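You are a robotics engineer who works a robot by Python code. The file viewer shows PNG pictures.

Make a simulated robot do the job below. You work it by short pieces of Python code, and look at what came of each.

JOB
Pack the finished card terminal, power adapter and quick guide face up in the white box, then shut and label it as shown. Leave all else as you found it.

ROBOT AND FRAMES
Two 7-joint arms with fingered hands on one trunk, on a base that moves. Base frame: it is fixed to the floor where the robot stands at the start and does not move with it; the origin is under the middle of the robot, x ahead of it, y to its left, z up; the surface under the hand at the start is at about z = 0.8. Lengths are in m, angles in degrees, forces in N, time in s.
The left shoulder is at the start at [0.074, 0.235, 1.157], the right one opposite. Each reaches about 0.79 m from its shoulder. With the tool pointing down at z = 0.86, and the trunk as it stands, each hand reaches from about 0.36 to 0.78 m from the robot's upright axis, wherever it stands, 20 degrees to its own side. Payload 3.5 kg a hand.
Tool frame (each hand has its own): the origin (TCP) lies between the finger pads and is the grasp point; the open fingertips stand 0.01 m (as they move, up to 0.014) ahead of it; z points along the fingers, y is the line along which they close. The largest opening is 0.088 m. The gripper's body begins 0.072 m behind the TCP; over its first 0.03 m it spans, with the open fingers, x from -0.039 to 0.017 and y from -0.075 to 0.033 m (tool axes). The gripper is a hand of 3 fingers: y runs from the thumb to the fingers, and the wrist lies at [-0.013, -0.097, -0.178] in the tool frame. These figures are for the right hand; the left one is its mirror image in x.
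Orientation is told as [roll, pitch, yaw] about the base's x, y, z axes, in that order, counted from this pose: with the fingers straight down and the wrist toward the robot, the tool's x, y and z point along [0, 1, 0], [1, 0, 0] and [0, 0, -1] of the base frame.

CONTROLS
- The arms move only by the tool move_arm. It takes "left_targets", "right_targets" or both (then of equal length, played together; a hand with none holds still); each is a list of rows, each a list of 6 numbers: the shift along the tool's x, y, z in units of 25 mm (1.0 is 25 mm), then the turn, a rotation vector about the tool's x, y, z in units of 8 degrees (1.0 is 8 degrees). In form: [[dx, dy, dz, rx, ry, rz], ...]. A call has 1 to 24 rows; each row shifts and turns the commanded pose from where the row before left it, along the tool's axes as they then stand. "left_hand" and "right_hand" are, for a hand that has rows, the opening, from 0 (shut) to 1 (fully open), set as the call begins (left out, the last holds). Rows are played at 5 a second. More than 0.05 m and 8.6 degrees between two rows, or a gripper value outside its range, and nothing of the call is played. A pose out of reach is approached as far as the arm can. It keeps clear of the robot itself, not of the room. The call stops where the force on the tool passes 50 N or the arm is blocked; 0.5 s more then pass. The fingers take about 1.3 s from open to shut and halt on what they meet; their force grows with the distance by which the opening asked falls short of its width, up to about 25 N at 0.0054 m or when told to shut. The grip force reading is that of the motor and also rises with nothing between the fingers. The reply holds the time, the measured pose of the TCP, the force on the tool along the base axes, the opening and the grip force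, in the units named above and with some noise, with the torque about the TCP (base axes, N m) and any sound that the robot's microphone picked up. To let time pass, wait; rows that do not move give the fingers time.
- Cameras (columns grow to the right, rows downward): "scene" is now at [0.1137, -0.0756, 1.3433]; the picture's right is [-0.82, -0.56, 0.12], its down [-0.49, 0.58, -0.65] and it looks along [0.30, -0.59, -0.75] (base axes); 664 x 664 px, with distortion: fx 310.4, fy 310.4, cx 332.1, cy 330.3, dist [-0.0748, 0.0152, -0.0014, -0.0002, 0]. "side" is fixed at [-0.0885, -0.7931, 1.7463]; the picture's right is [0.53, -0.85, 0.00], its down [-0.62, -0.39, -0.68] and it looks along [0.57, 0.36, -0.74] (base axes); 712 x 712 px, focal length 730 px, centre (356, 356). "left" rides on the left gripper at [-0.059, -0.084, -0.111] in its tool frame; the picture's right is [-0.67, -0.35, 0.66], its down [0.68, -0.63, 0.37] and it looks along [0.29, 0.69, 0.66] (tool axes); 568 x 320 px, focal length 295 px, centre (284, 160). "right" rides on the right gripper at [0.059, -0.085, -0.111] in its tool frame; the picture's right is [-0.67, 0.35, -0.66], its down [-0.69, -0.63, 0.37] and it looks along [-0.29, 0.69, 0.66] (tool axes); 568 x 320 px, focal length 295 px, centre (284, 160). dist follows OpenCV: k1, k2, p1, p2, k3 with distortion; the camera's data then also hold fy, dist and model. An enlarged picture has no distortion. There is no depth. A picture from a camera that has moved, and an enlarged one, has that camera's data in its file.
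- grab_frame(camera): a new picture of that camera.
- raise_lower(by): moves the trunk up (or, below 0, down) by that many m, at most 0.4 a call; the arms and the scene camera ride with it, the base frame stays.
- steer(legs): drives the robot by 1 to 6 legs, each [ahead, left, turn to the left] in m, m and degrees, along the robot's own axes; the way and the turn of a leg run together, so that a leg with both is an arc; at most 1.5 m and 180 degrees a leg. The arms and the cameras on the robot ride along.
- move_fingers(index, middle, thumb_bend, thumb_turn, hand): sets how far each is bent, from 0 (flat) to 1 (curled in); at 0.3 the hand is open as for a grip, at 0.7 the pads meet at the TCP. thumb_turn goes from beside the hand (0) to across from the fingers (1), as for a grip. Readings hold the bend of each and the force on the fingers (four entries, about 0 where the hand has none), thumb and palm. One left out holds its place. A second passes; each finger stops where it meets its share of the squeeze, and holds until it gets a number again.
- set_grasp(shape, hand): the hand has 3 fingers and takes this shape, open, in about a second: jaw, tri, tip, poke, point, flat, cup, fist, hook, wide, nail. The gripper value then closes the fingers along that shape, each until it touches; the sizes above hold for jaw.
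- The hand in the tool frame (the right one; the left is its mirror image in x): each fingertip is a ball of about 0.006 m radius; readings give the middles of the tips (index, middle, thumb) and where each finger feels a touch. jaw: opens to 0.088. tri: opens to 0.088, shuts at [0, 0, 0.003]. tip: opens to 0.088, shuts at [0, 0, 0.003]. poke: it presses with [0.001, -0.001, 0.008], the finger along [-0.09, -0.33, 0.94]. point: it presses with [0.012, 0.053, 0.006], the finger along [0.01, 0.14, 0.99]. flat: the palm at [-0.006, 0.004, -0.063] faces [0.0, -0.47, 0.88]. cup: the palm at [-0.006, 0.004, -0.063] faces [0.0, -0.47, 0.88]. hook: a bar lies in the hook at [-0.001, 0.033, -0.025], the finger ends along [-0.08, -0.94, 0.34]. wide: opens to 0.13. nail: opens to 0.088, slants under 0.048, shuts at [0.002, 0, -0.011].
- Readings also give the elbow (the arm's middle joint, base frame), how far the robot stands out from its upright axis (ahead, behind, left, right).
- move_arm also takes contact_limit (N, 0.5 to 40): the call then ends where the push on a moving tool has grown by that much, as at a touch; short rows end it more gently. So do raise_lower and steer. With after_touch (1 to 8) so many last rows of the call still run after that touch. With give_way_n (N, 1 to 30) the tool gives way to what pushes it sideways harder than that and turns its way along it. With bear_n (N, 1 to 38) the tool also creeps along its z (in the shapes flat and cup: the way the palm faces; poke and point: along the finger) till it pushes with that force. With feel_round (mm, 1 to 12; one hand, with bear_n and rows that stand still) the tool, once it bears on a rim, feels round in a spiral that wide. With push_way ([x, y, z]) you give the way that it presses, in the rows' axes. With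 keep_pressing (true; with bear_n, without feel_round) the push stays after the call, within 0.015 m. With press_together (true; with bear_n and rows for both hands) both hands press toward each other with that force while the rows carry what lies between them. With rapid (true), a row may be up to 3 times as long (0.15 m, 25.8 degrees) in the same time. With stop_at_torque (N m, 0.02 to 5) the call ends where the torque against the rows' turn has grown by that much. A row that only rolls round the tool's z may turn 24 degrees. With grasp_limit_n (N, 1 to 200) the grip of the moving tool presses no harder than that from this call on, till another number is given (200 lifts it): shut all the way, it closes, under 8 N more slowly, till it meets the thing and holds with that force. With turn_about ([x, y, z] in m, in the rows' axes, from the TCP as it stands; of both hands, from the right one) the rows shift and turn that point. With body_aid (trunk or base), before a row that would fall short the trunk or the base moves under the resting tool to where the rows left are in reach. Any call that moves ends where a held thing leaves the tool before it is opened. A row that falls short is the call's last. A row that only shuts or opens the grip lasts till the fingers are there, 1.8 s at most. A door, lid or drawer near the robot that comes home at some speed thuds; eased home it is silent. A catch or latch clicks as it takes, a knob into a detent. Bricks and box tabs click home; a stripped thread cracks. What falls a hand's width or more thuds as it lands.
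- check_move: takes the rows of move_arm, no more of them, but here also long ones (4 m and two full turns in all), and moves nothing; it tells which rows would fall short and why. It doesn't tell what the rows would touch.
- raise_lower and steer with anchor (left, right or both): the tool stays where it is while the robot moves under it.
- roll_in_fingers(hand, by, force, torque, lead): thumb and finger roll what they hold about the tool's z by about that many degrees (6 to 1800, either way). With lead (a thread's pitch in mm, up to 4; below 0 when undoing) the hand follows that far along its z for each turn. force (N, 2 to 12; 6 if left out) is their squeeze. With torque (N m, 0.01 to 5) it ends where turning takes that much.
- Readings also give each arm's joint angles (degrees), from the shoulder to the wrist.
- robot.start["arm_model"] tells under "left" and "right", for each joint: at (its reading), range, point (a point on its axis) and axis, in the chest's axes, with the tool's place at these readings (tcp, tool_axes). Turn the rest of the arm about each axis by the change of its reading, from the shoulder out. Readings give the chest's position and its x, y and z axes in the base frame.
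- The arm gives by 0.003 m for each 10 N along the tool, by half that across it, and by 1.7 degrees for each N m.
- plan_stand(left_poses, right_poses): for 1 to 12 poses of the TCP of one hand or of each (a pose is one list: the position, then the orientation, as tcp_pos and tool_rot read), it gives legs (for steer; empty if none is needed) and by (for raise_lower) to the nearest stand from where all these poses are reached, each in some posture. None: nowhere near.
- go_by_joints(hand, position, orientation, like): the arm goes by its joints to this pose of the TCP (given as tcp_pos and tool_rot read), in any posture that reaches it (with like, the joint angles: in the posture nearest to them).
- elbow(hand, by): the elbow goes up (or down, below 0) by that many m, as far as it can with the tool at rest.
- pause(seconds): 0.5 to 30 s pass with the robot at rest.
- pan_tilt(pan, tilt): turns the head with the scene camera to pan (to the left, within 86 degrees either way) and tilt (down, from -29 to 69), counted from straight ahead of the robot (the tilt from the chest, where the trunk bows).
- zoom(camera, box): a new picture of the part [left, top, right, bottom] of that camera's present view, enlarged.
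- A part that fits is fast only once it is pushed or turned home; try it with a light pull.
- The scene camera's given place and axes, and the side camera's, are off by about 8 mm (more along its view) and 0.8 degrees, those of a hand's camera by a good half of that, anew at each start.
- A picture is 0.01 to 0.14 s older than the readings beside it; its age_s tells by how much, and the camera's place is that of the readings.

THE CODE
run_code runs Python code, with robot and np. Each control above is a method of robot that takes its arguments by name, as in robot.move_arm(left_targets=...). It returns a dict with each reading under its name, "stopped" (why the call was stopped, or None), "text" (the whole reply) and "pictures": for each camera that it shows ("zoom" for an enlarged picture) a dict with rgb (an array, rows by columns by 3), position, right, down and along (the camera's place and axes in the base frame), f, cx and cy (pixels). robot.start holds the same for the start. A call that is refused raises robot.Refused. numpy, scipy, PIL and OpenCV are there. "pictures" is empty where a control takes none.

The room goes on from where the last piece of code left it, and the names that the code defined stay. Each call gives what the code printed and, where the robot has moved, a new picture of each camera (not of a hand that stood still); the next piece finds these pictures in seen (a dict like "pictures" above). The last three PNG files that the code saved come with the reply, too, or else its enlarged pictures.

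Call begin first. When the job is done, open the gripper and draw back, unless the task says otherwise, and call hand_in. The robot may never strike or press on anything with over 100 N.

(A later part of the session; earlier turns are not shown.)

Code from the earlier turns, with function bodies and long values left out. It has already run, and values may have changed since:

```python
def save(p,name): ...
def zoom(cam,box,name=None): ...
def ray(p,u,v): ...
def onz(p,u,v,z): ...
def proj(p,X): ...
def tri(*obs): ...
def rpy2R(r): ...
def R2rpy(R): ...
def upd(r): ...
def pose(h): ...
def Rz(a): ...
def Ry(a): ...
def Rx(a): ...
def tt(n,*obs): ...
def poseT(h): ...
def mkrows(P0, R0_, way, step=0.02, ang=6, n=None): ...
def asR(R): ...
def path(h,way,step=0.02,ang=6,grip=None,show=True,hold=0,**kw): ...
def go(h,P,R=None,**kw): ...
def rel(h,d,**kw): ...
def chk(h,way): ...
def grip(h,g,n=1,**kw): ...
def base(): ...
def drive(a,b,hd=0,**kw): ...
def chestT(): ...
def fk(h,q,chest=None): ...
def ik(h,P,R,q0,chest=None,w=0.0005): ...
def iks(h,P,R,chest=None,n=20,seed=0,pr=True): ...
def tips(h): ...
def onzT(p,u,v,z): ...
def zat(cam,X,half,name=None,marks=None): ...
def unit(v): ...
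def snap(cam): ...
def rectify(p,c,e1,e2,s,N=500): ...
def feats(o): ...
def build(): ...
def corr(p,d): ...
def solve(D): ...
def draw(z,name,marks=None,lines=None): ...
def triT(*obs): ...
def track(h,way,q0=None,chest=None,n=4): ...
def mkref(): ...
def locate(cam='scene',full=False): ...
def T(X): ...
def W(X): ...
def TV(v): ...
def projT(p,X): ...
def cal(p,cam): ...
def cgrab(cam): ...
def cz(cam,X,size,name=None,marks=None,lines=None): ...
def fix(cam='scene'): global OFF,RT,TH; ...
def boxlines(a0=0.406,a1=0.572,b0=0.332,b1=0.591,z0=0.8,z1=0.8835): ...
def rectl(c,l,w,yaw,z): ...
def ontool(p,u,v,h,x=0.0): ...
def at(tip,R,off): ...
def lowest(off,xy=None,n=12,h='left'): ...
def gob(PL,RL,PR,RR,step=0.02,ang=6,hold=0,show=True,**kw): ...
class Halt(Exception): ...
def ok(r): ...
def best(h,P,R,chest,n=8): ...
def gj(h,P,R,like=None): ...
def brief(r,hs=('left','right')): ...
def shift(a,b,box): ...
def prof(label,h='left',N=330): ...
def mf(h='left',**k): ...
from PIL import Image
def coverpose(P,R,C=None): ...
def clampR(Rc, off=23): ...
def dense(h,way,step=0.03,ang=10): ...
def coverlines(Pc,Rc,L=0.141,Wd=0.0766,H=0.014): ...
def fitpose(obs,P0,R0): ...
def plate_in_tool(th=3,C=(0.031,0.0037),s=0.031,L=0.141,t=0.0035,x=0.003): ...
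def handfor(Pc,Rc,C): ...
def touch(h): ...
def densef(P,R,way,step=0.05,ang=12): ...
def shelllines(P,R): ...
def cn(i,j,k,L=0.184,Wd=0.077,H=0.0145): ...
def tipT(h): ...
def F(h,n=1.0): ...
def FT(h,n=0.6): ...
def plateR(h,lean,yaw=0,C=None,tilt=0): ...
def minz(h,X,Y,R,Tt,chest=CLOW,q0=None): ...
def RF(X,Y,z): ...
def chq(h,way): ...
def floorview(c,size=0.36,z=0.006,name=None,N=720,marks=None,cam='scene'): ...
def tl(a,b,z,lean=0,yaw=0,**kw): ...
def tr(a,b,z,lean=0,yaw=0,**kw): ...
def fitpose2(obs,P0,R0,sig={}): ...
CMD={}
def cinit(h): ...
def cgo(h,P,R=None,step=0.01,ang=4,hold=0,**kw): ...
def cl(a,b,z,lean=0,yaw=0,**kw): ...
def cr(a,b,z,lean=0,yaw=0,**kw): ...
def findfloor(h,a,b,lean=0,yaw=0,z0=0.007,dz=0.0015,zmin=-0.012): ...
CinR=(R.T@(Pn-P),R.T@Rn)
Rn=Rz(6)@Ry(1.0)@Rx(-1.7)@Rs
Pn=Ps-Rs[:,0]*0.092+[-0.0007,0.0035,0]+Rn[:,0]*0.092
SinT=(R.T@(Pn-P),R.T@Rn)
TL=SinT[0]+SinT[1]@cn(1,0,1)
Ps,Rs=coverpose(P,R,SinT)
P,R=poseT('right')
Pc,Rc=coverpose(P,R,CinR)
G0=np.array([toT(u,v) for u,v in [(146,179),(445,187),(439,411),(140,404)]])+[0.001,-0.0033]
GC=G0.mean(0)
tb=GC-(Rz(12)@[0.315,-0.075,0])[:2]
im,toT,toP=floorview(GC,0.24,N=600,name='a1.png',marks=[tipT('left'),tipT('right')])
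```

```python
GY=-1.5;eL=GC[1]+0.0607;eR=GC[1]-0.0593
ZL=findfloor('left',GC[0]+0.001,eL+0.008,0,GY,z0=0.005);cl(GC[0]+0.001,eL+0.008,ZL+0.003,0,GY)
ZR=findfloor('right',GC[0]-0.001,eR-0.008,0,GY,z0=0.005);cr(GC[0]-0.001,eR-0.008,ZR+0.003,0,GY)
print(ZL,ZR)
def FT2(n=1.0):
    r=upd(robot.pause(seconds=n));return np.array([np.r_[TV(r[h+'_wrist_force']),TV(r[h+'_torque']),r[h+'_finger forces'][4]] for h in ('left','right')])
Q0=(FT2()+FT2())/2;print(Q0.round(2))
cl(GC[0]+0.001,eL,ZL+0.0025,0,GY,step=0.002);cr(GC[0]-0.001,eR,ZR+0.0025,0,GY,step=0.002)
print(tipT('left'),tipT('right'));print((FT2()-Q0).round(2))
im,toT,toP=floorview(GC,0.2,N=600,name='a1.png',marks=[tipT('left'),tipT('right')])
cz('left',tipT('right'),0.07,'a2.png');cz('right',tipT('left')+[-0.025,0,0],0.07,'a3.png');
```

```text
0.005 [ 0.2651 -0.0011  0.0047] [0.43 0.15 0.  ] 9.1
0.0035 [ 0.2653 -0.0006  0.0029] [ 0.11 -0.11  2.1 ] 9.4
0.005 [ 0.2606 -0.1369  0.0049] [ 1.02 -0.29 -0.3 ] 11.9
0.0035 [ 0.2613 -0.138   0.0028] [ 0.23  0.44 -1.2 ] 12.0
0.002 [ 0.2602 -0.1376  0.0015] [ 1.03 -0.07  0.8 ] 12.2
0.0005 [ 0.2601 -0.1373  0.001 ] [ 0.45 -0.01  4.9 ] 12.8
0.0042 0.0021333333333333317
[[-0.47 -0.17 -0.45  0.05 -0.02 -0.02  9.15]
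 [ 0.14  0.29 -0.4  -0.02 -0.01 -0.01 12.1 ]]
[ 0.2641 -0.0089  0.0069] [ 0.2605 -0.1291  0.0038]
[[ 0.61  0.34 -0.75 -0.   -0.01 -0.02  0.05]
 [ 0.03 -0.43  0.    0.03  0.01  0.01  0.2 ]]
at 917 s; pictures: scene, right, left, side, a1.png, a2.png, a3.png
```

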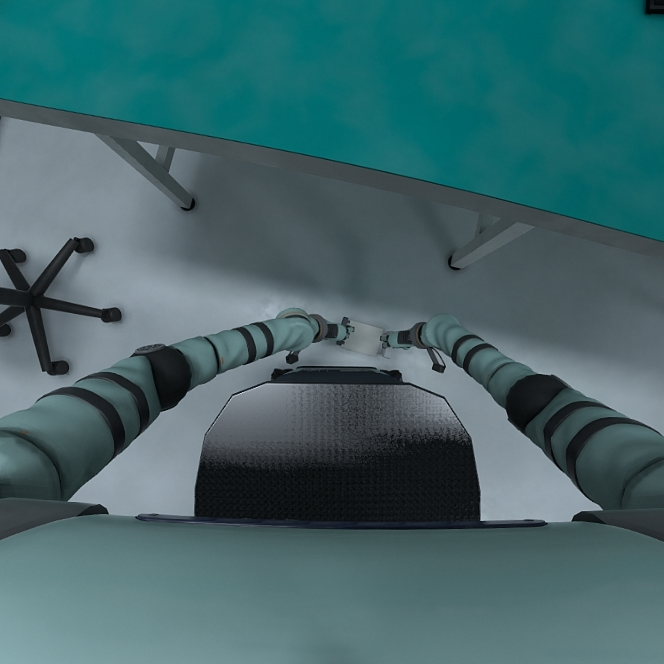

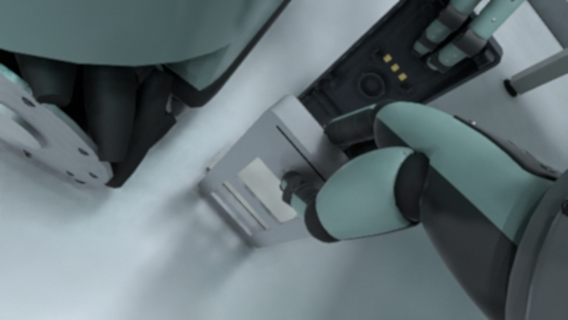

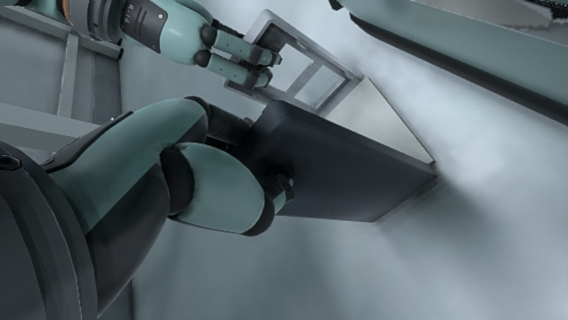

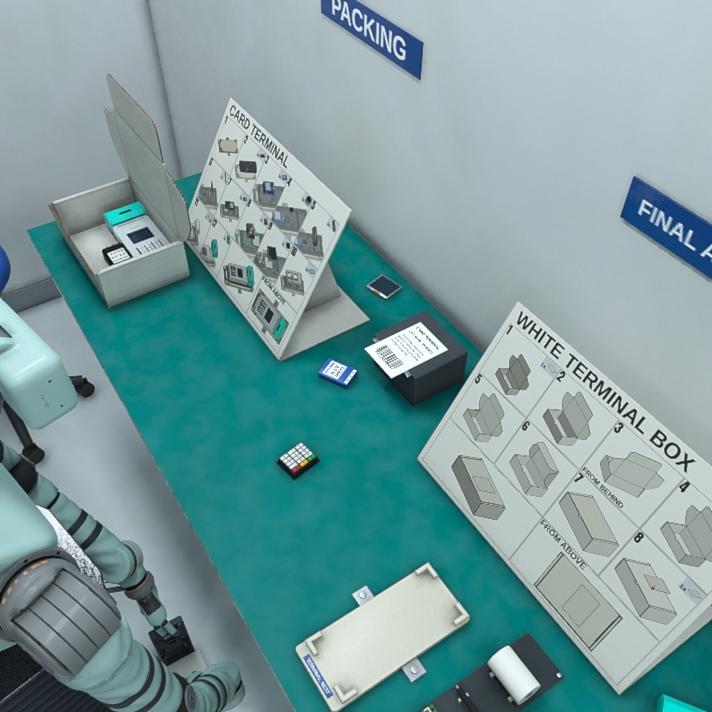

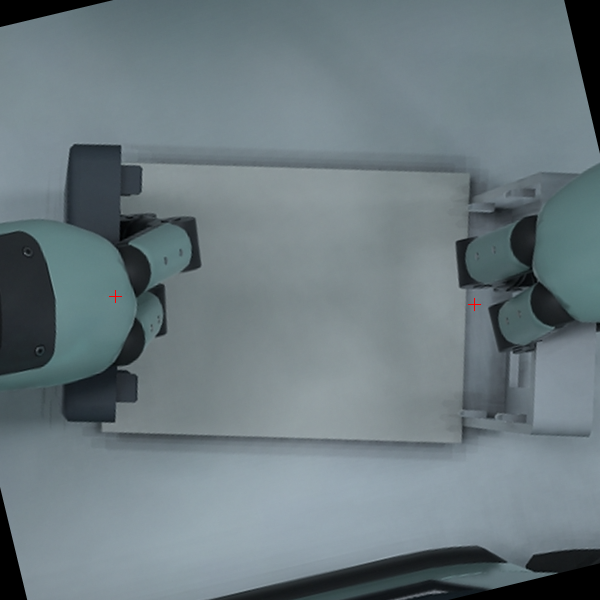

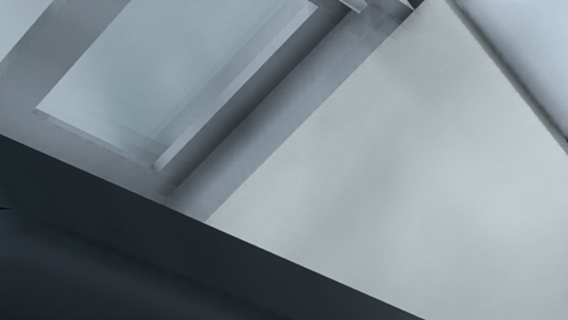

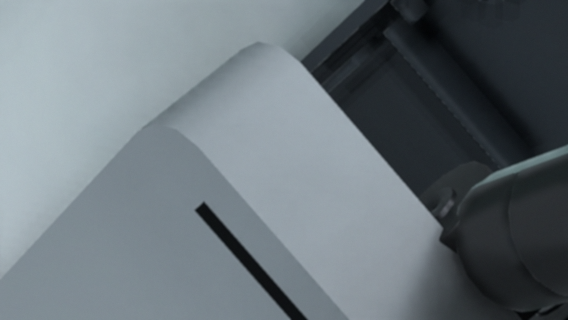

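```python
def cgob(PL,RL,PR,RR,step=0.01,ang=3,hold=0,**kw):
    (pl_,rl),(pr__,rr)=CMD['left'],CMD['right']
    n=max(len(mkrows(pl_,rl,[(PL,RL)],step,ang)),len(mkrows(pr__,rr,[(PR,RR)],step,ang)))
    A=mkrows(pl_,rl,[(PL,RL)],n=n)+[[0.]*6]*hold;B=mkrows(pr__,rr,[(PR,RR)],n=n)+[[0.]*6]*hold
    for i in range(0,len(A),24):
        r=upd(robot.move_arm(left_targets=A[i:i+24],right_targets=B[i:i+24],**kw))
        if r['stopped']: cinit('left');cinit('right');return r
    CMD['left']=(np.array(PL),RL);CMD['right']=(np.array(PR),RR);return r
PIV={'left':np.array([-0.004,0.018,-0.008]),'right':np.array([0.005,0.017,-0.009])}
def twist(h,deg,yaw):
    P,R=CMD[h];Rw_=Rz(yaw)@Rx(deg if h=='right' else -deg)@Rz(-yaw);pv=P+R@PIV[h];R2=Rw_@R;return pv-R2@PIV[h],R2
def cshift(dl,dr=None,**kw):
    dr=dl if dr is None else dr
    return cgob(CMD['left'][0]+dl,CMD['left'][1],CMD['right'][0]+dr,CMD['right'][1],**kw)
ok(cshift(np.array([0,-0.001,-0.0025]),np.array([0,0.001,-0.002])));print(tipT('left'),tipT('right'));print((FT2()-Q0).round(2))
print(chq('right',[twist('right',4.5,GY)]))
for k in range(2):
    ok(cgob(*twist('left',2.5,GY),*twist('right',2.0,GY),ang=1));print(tipT('left'),tipT('right'));print((FT2()-Q0).round(2))
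touch('left');touch('right')
im,toT,toP=floorview(GC,0.2,N=600,name='a1.png');cz('left',tipT('right'),0.07,'a2.png');
```

```text
[ 0.2641 -0.0089  0.0036] [ 0.2617 -0.1275  0.0014]
[[ 0.24 -0.05 -0.25  0.01  0.02 -0.03  0.35]
 [ 0.96 -0.98  0.3  -0.   -0.01  0.    0.4 ]]
every row is in reach
[ 0.2621 -0.0179  0.0036] [ 0.2624 -0.1269  0.0007]
[[-1.05  1.77  3.95  0.02  0.02  0.05  3.45]
 [ 0.15 -1.14  0.8  -0.1   0.05  0.04  1.6 ]]
[ 0.2639 -0.0235  0.0041] [ 0.2603 -0.1208  0.0021]
[[ 0.12  2.32  5.75  0.08  0.    0.02  5.75]
 [-1.14 -2.86  0.7  -0.18  0.04 -0.03  1.8 ]]
  left ff [12.5, 0.2, 0.1, 0.0, 14.9, 0.1] bend [0.53, 0.5, 0.82, 1.0] tips [[-0.0047, 0.0244, 0.0022], [0.0096, 0.0283, 0.0024], [-0.0043, 0.0128, -0.0064]] ['left_touch: [[-0.0083, 0.0295, -0.0354], -, [-0.005, 0.0165, -0.0083]]']
  right ff [11.8, 0.0, 0.0, 0.1, 13.9, 0.0] bend [0.51, 0.53, 0.81, 1.0] tips [[0.0061, 0.0272, 0.0033], [-0.0103, 0.0248, 0.0027], [0.0052, 0.0125, -0.0076]] ['right_touch: [[0.0109, 0.0308, -0.0319], -, [0.0048, 0.017, -0.0083]]']
at 922 s; pictures: scene, right, left, side, a1.png, a2.png
```

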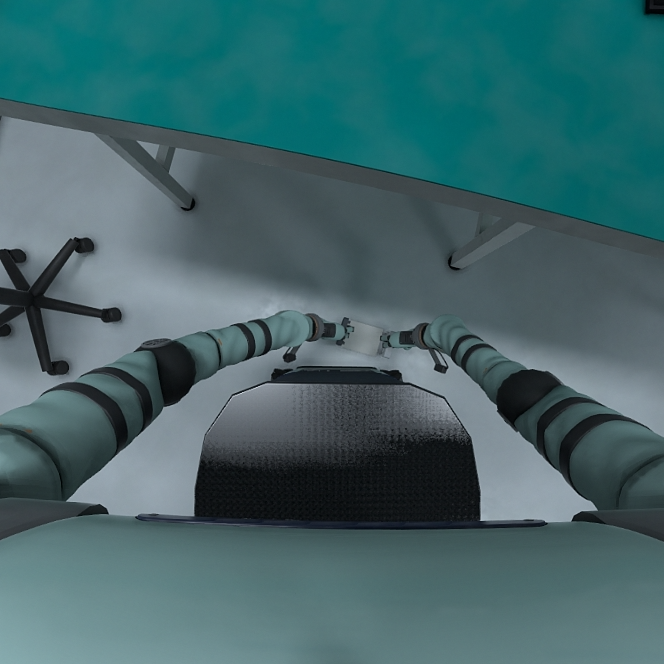

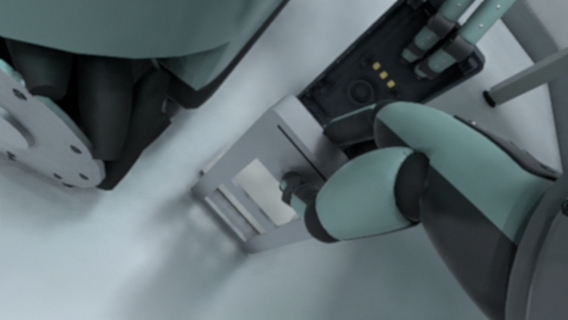

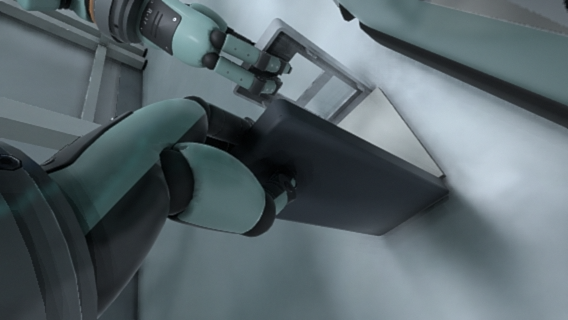

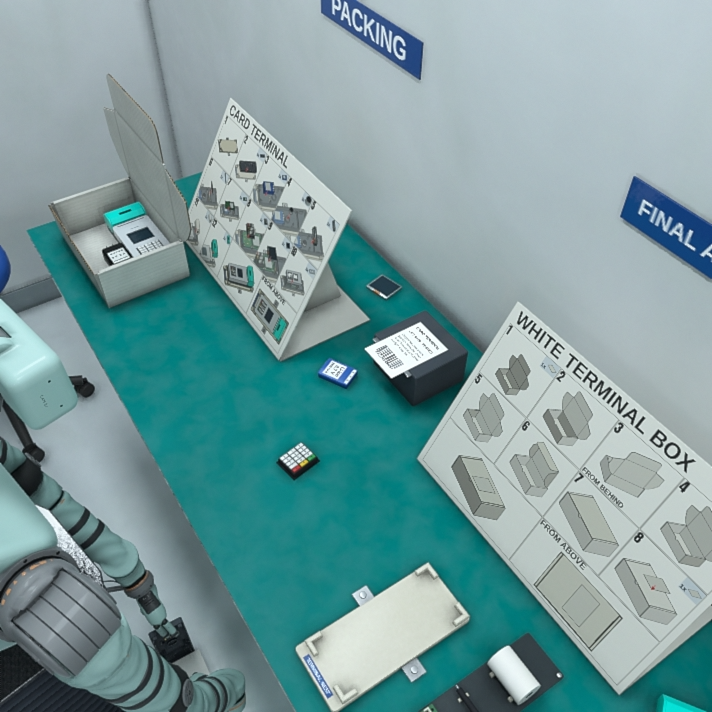

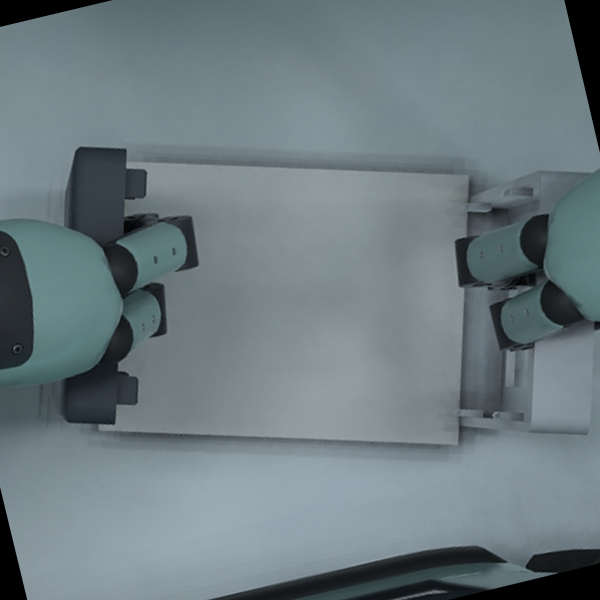

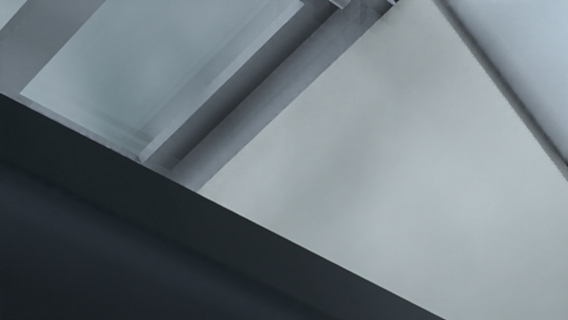

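```python
ok(cshift(np.array([0,0,0.002]),np.array([0,0,0.0])));print((FT2(0.5)-Q0).round(2))
ok(cshift(np.array([0,0,0.02]),step=0.004));print(tipT('left'),tipT('right'));print((FT2(0.5)-Q0).round(2))
tc=tipT('right')
za=cz('left',tc+[-0.03,0,0],0.04);zb=cz('left',tipT('left')+[-0.04,0,0],0.04)
print((FT2(4)-Q0).round(2))
za2=cz('left',tc+[-0.03,0,0],0.04);zb2=cz('left',tipT('left')+[-0.04,0,0],0.04)
Image.fromarray(np.vstack([np.hstack([za['rgb'],zb['rgb']]),np.hstack([za2['rgb'],zb2['rgb']])])).save('a2.png')
im,toT,toP=floorview(GC,0.2,N=600,name='a1.png')
```

```text
[[ 1.06  2.44  0.15  0.21  0.    0.03  3.35]
 [ 0.23 -1.77  1.3  -0.2  -0.    0.    1.4 ]]
[ 0.2615 -0.0209  0.029 ] [ 0.2617 -0.1227  0.0213]
[[ 1.38  2.47  0.25  0.15  0.03  0.06  2.85]
 [ 0.73 -1.43 -0.7  -0.14 -0.01 -0.01  0.  ]]
[[-0.21  1.62 -0.35  0.21  0.01  0.03  2.85]
 [-0.71 -1.44  0.3  -0.17 -0.02 -0.02 -0.1 ]]
at 930 s; pictures: scene, right, left, side, a2.png, a1.png
```

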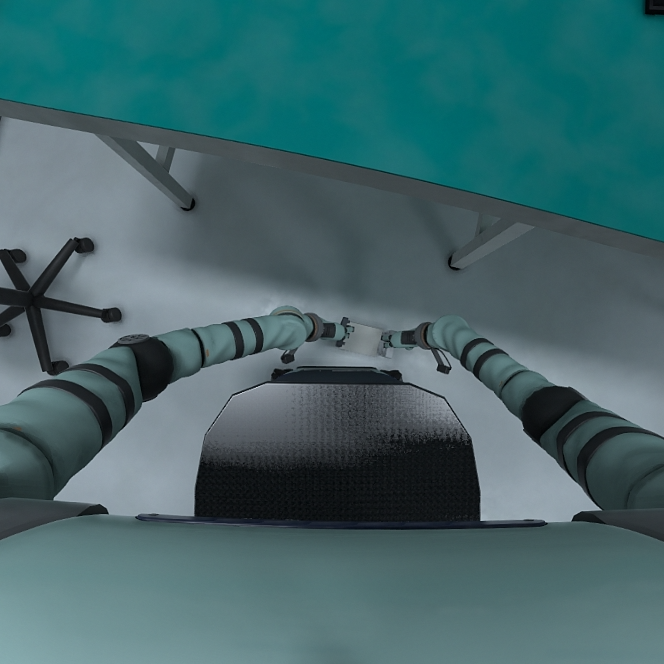

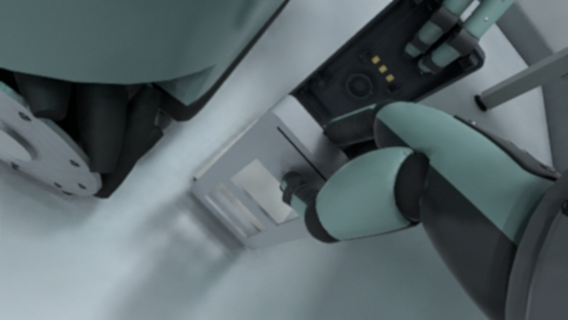

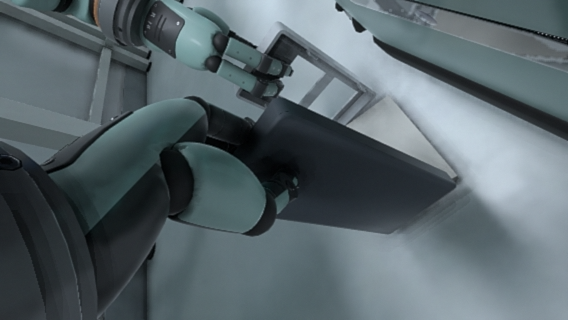

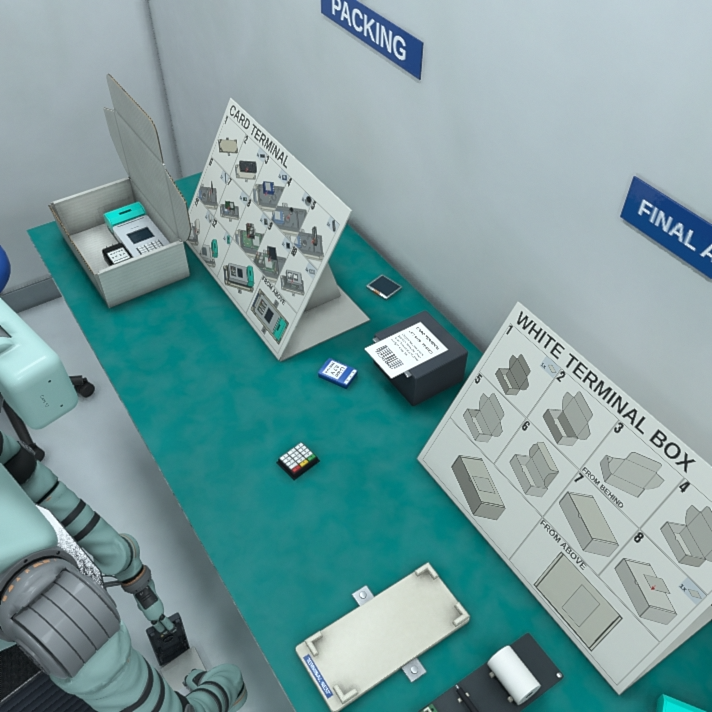

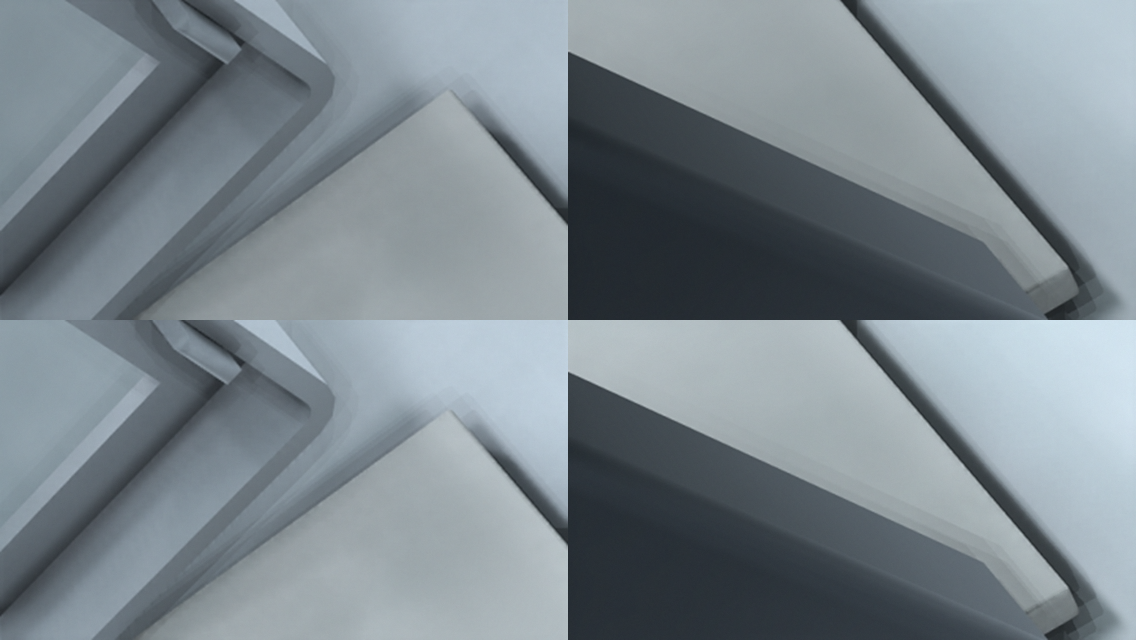

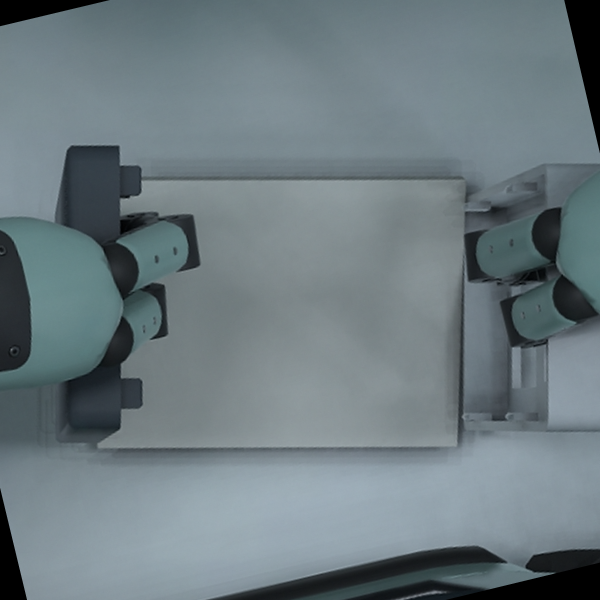

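```python
ok(cshift(np.array([0,0,-0.0195]),np.array([0,0,-0.018]),step=0.004));print(tipT('left'),tipT('right'));print((FT2(0.5)-Q0).round(2))
ok(cshift(np.array([0,0,0.0015])))
ok(cgob(*twist('left',-5,GY),*twist('right',-4,GY),ang=1))
ok(cshift(np.array([0,0.008,0.003]),np.array([0,-0.008,0.003]),step=0.003));ok(cshift(np.array([0,0,0.01])))
print(tipT('left'),tipT('right'));touch('left');touch('right')
im,toT,toP=floorview(GC,0.2,N=600,name='a1.png',marks=[tipT('left'),tipT('right')])
P,R=poseT('left');Ps,Rs=coverpose(P,R,SinT);zs=cz('scene',Ps,0.2,'a2.png',lines=shelllines(Ps,Rs))
P,R=poseT('right');Pc,Rc=coverpose(P,R,CinR);zs=cz('scene',Pc,0.2,'a3.png',lines=coverlines(Pc,Rc))
```

```text
[ 0.2625 -0.024   0.0084] [ 0.2609 -0.1203  0.0043]
[[ 0.38  1.78  1.15  0.11  0.01  0.01  2.35]
 [-0.5  -2.34  0.3  -0.21 -0.02 -0.02  0.6 ]]
[ 0.2632 -0.0018  0.0211] [ 0.2609 -0.1365  0.0185]
  left ff [8.1, 1.1, 0.0, 0.0, 9.0, 0.1] bend [0.53, 0.5, 0.83, 1.0] tips [[-0.0053, 0.0246, 0.0029], [0.0083, 0.0287, 0.0034], [-0.0044, 0.014, -0.0089]] ['left_touch: [[-0.0037, 0.0221, 0.0028], [0.0097, 0.0228, 0.0036], [-0.0052, 0.0186, -0.0083]]']
  right ff [8.0, 4.0, 0.0, 0.0, 11.7, 0.0] bend [0.51, 0.54, 0.82, 1.0] tips [[0.0061, 0.0272, 0.0033], [-0.0097, 0.0235, 0.0034], [0.0055, 0.0137, -0.0081]] ['right_touch: [[0.01, 0.0303, -0.0331], [-0.0093, 0.02, 0.0037], [0.0047, 0.0167, -0.009]]']
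at 937 s; pictures: scene, right, left, side, a1.png, a2.png, a3.png
```

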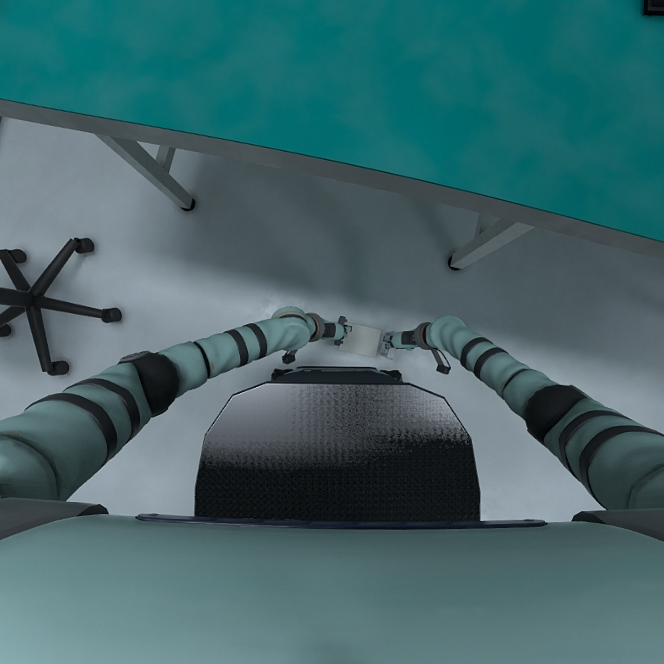

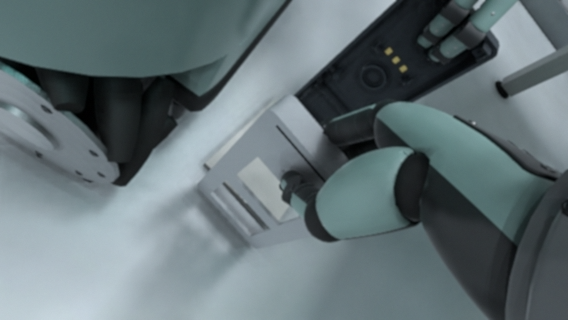

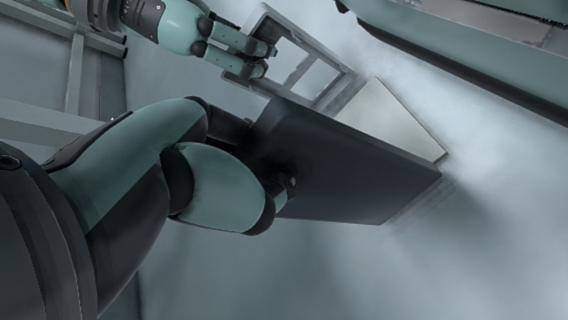

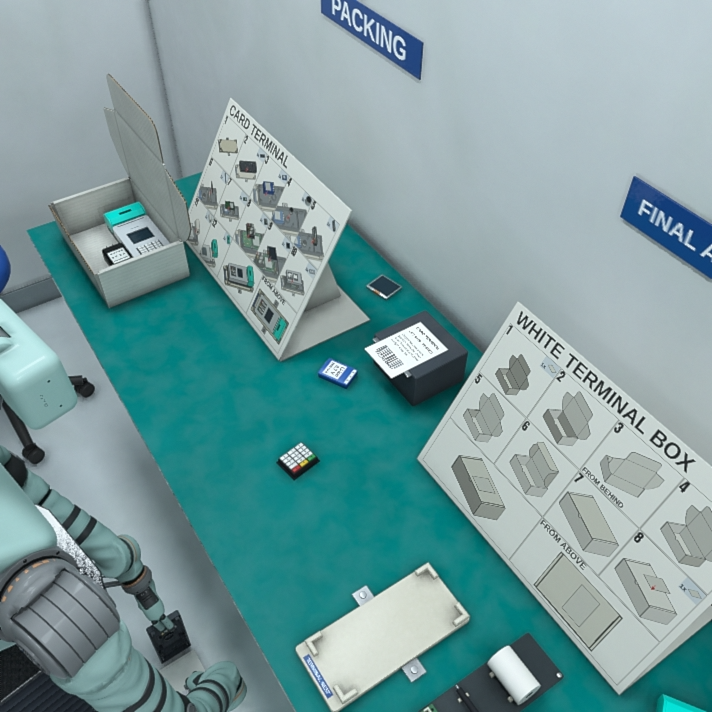

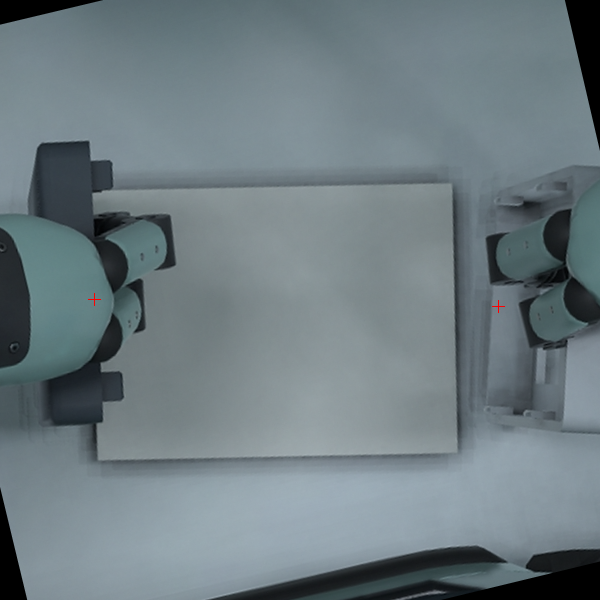

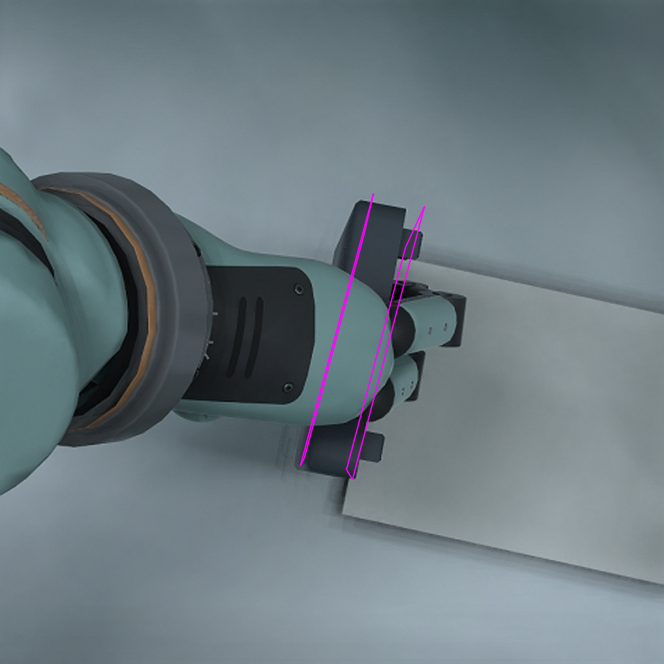

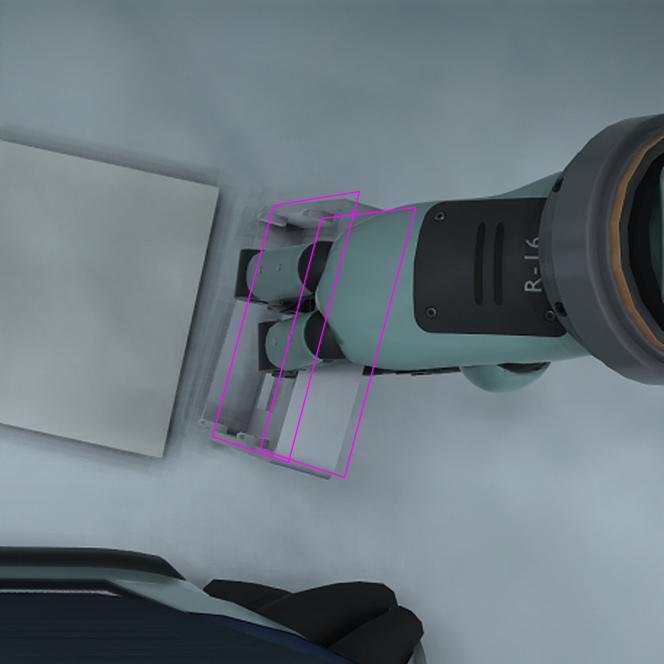

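```python
GC=np.array([0.2565,-0.0655]);GY=1.2
def gripguide(GC,GY,dl=-0.022,dr=-0.006,tl_=5.5,tr_=4.0,yl=0,yr=0):
    global Q0,ZL,ZR
    ax=Rz(GY)[:2,0];ay=Rz(GY)[:2,1]
    pL=lambda o:GC+ax*dl+ay*(0.06+o);pR=lambda o:GC+ax*dr-ay*(0.06+o)
    cl(*pL(0.007),0.018,0,GY+yl);cr(*pR(0.008),0.016,0,GY+yr)
    ZL=findfloor('left',*pL(0.007),0,GY+yl,z0=0.005);cl(*pL(0.007),ZL+0.003,0,GY+yl)
    ZR=findfloor('right',*pR(0.008),0,GY+yr,z0=0.0035);cr(*pR(0.008),ZR+0.003,0,GY+yr)
    Q0=(FT2()+FT2())/2;print(ZL,ZR)
    cl(*pL(-0.004),ZL+0.002,0,GY+yl,step=0.002);cr(*pR(-0.001),ZR+0.002,0,GY+yr,step=0.002)
    ok(cshift(np.array([0,0,-0.0015]),np.array([0,0,-0.002])));print(tipT('left'),tipT('right'));print((FT2(0.6)-Q0).round(2))
    for k in range(2):
        ok(cgob(*twist('left',tl_/2,GY),*twist('right',tr_/2,GY),ang=1));print(tipT('left'),tipT('right'));print((FT2(0.6)-Q0).round(2))
gripguide(GC,GY)
ok(cshift(np.array([0,0,0.026]),np.array([0,0,0.025]),step=0.004));print(tipT('left'),tipT('right'));print((FT2(0.5)-Q0).round(2))
def gl():
    a=cz('left',tipT('right')+[-0.02,0,0],0.05);b=cz('left',tipT('left')+[-0.03,0,0],0.05);return np.hstack([a['rgb'],b['rgb']])
g1=gl();print((FT2(5)-Q0).round(2));g2=gl()
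Image.fromarray(np.vstack([g1,g2])).save('a2.png')
im,toT,toP=floorview(GC,0.2,N=600,name='a1.png')
```

```text
0.005 [0.2309 0.0025 0.0062] [0.5  0.23 0.35] 9.0
0.0035 [0.2327 0.0006 0.0059] [-1.39 -0.21  5.15] 10.4
0.0035 [ 0.2514 -0.1335  0.0042] [-0.32 -0.15 -1.1 ] 11.6
0.002 [ 0.2514 -0.1336  0.0019] [0.64 0.41 3.2 ] 12.0
0.0052166666666666655 0.0030666666666666663
[ 0.233  -0.0097  0.0059] [ 0.2492 -0.1249  0.0017]
[[ 0.49  0.95  0.1   0.01  0.03  0.02  0.6 ]
 [ 0.34 -0.01  0.8  -0.04  0.06  0.02  0.55]]
[ 0.232  -0.0165  0.0072] [ 0.2521 -0.12    0.0022]
[[-0.45  0.84  0.2   0.1   0.02 -0.03  2.3 ]
 [-0.61 -0.34  0.   -0.07  0.06  0.05  1.55]]
[ 0.2327 -0.0246  0.0076] [ 0.252  -0.1158  0.0024]
[[-0.84  3.08  4.8   0.1  -0.   -0.    4.3 ]
 [ 0.53 -1.13  0.6  -0.16  0.04  0.03  3.05]]
[ 0.2321 -0.0228  0.0339] [ 0.2493 -0.1175  0.0266]
[[ 0.25  1.94 -0.9   0.17  0.01 -0.02  2.  ]
 [-0.1  -1.43 -0.2  -0.16  0.   -0.01  2.05]]
[[ 0.24  1.49 -0.1   0.15  0.01  0.    2.  ]
 [ 0.33 -0.23  0.5  -0.16  0.01  0.06  2.05]]
at 964 s; pictures: scene, right, left, side, a2.png, a1.png
```

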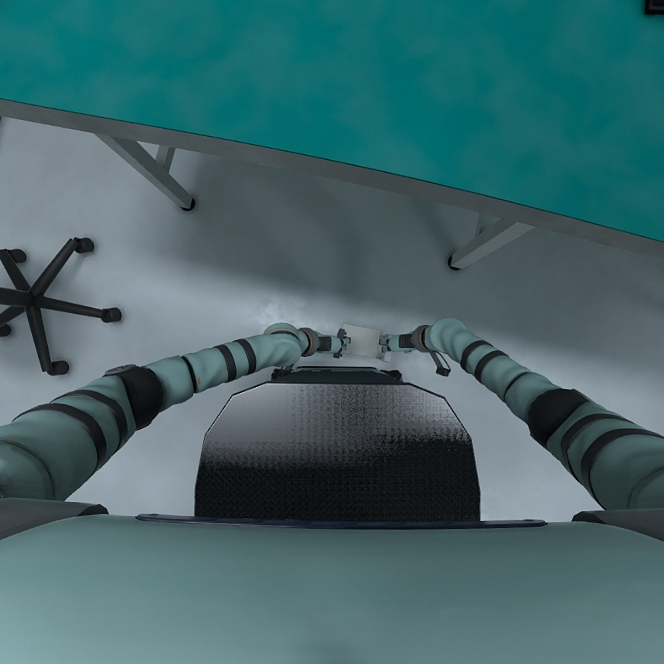

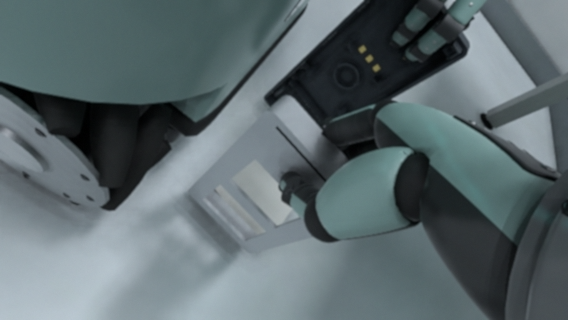

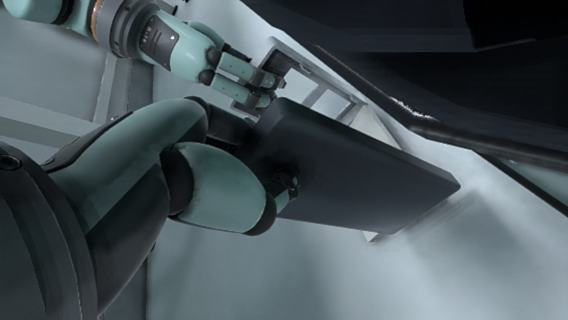

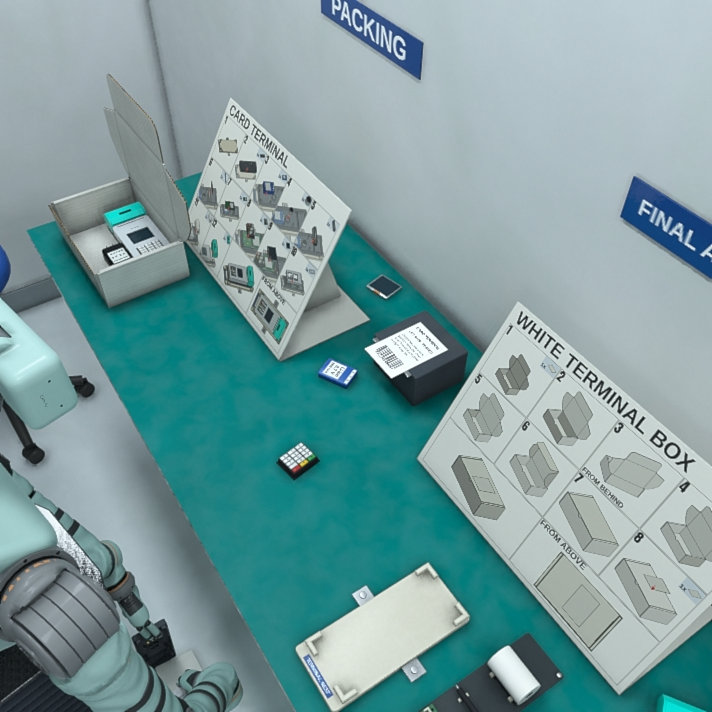

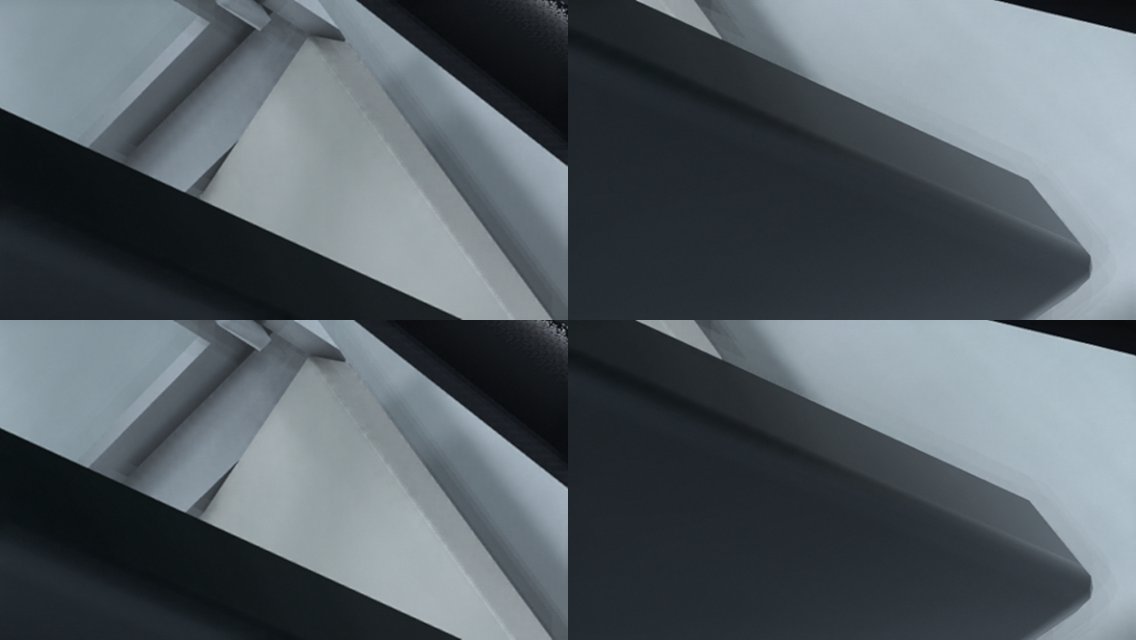

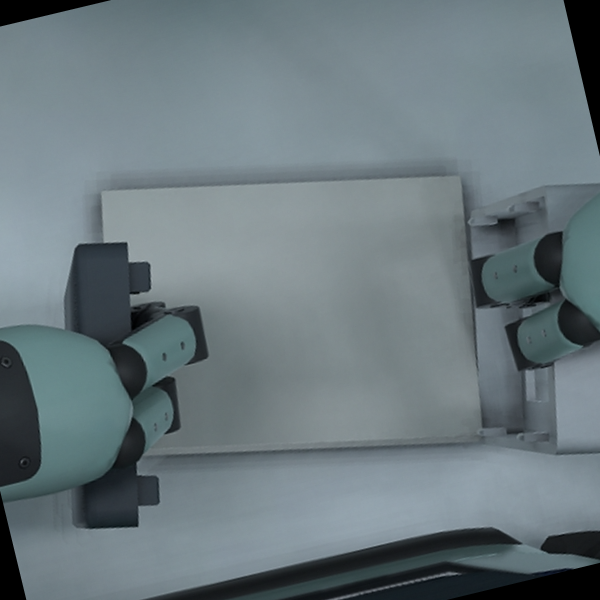

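```python
def releaseguide(dzl,dzr,tl_=5.5,tr_=4.0):
    ok(cshift(np.array([0,0,-dzl]),np.array([0,0,-dzr]),step=0.004));print(tipT('left'),tipT('right'));print((FT2(0.5)-Q0).round(2))
    ok(cgob(*twist('left',-tl_,GY),*twist('right',-tr_,GY),ang=1))
    ok(cshift(np.array([0,0.009,0.003]),np.array([0,-0.008,0.003]),step=0.003));ok(cshift(np.array([0.01,0,0.01])))
releaseguide(0.0235,0.0225)
touch('left');touch('right')
im,toT,toP=floorview(GC,0.2,N=600,name='a1.png',marks=[tipT('left'),tipT('right')])
P,R=poseT('left');Ps,Rs=coverpose(P,R,SinT);zs=cz('scene',Ps,0.2,'a2.png',lines=shelllines(Ps,Rs))
P,R=poseT('right');Pc,Rc=coverpose(P,R,CinR);zs=cz('scene',Pc,0.2,'a3.png',lines=coverlines(Pc,Rc))
```

```text
[ 0.2311 -0.0279  0.0136] [ 0.25   -0.1171  0.0069]
[[-1.02  1.34  8.   -0.11 -0.03 -0.02  2.5 ]
 [-1.2  -2.39 12.2   0.26  0.09  0.05  3.35]]
  left ff [8.4, 0.8, 0.0, 0.0, 9.2, 0.0] bend [0.51, 0.49, 0.82, 1.0] tips [[-0.0054, 0.0267, 0.0029], [0.009, 0.0293, 0.0033], [-0.0041, 0.0152, -0.0091]] ['left_touch: [[-0.0049, 0.024, 0.0033], [0.0095, 0.0236, 0.0038], [-0.004, 0.0189, -0.0088]]']
  right ff [9.2, 4.4, 0.0, 0.0, 13.3, 0.0] bend [0.5, 0.53, 0.83, 1.0] tips [[0.0073, 0.028, 0.003], [-0.0106, 0.026, 0.0024], [0.0054, 0.0136, -0.0078]] ['right_touch: [[0.0099, 0.0293, -0.0347], [-0.0083, 0.0208, 0.0031], [0.0045, 0.0178, -0.009]]']
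at 971 s; pictures: scene, right, left, side, a1.png, a2.png, a3.png
```

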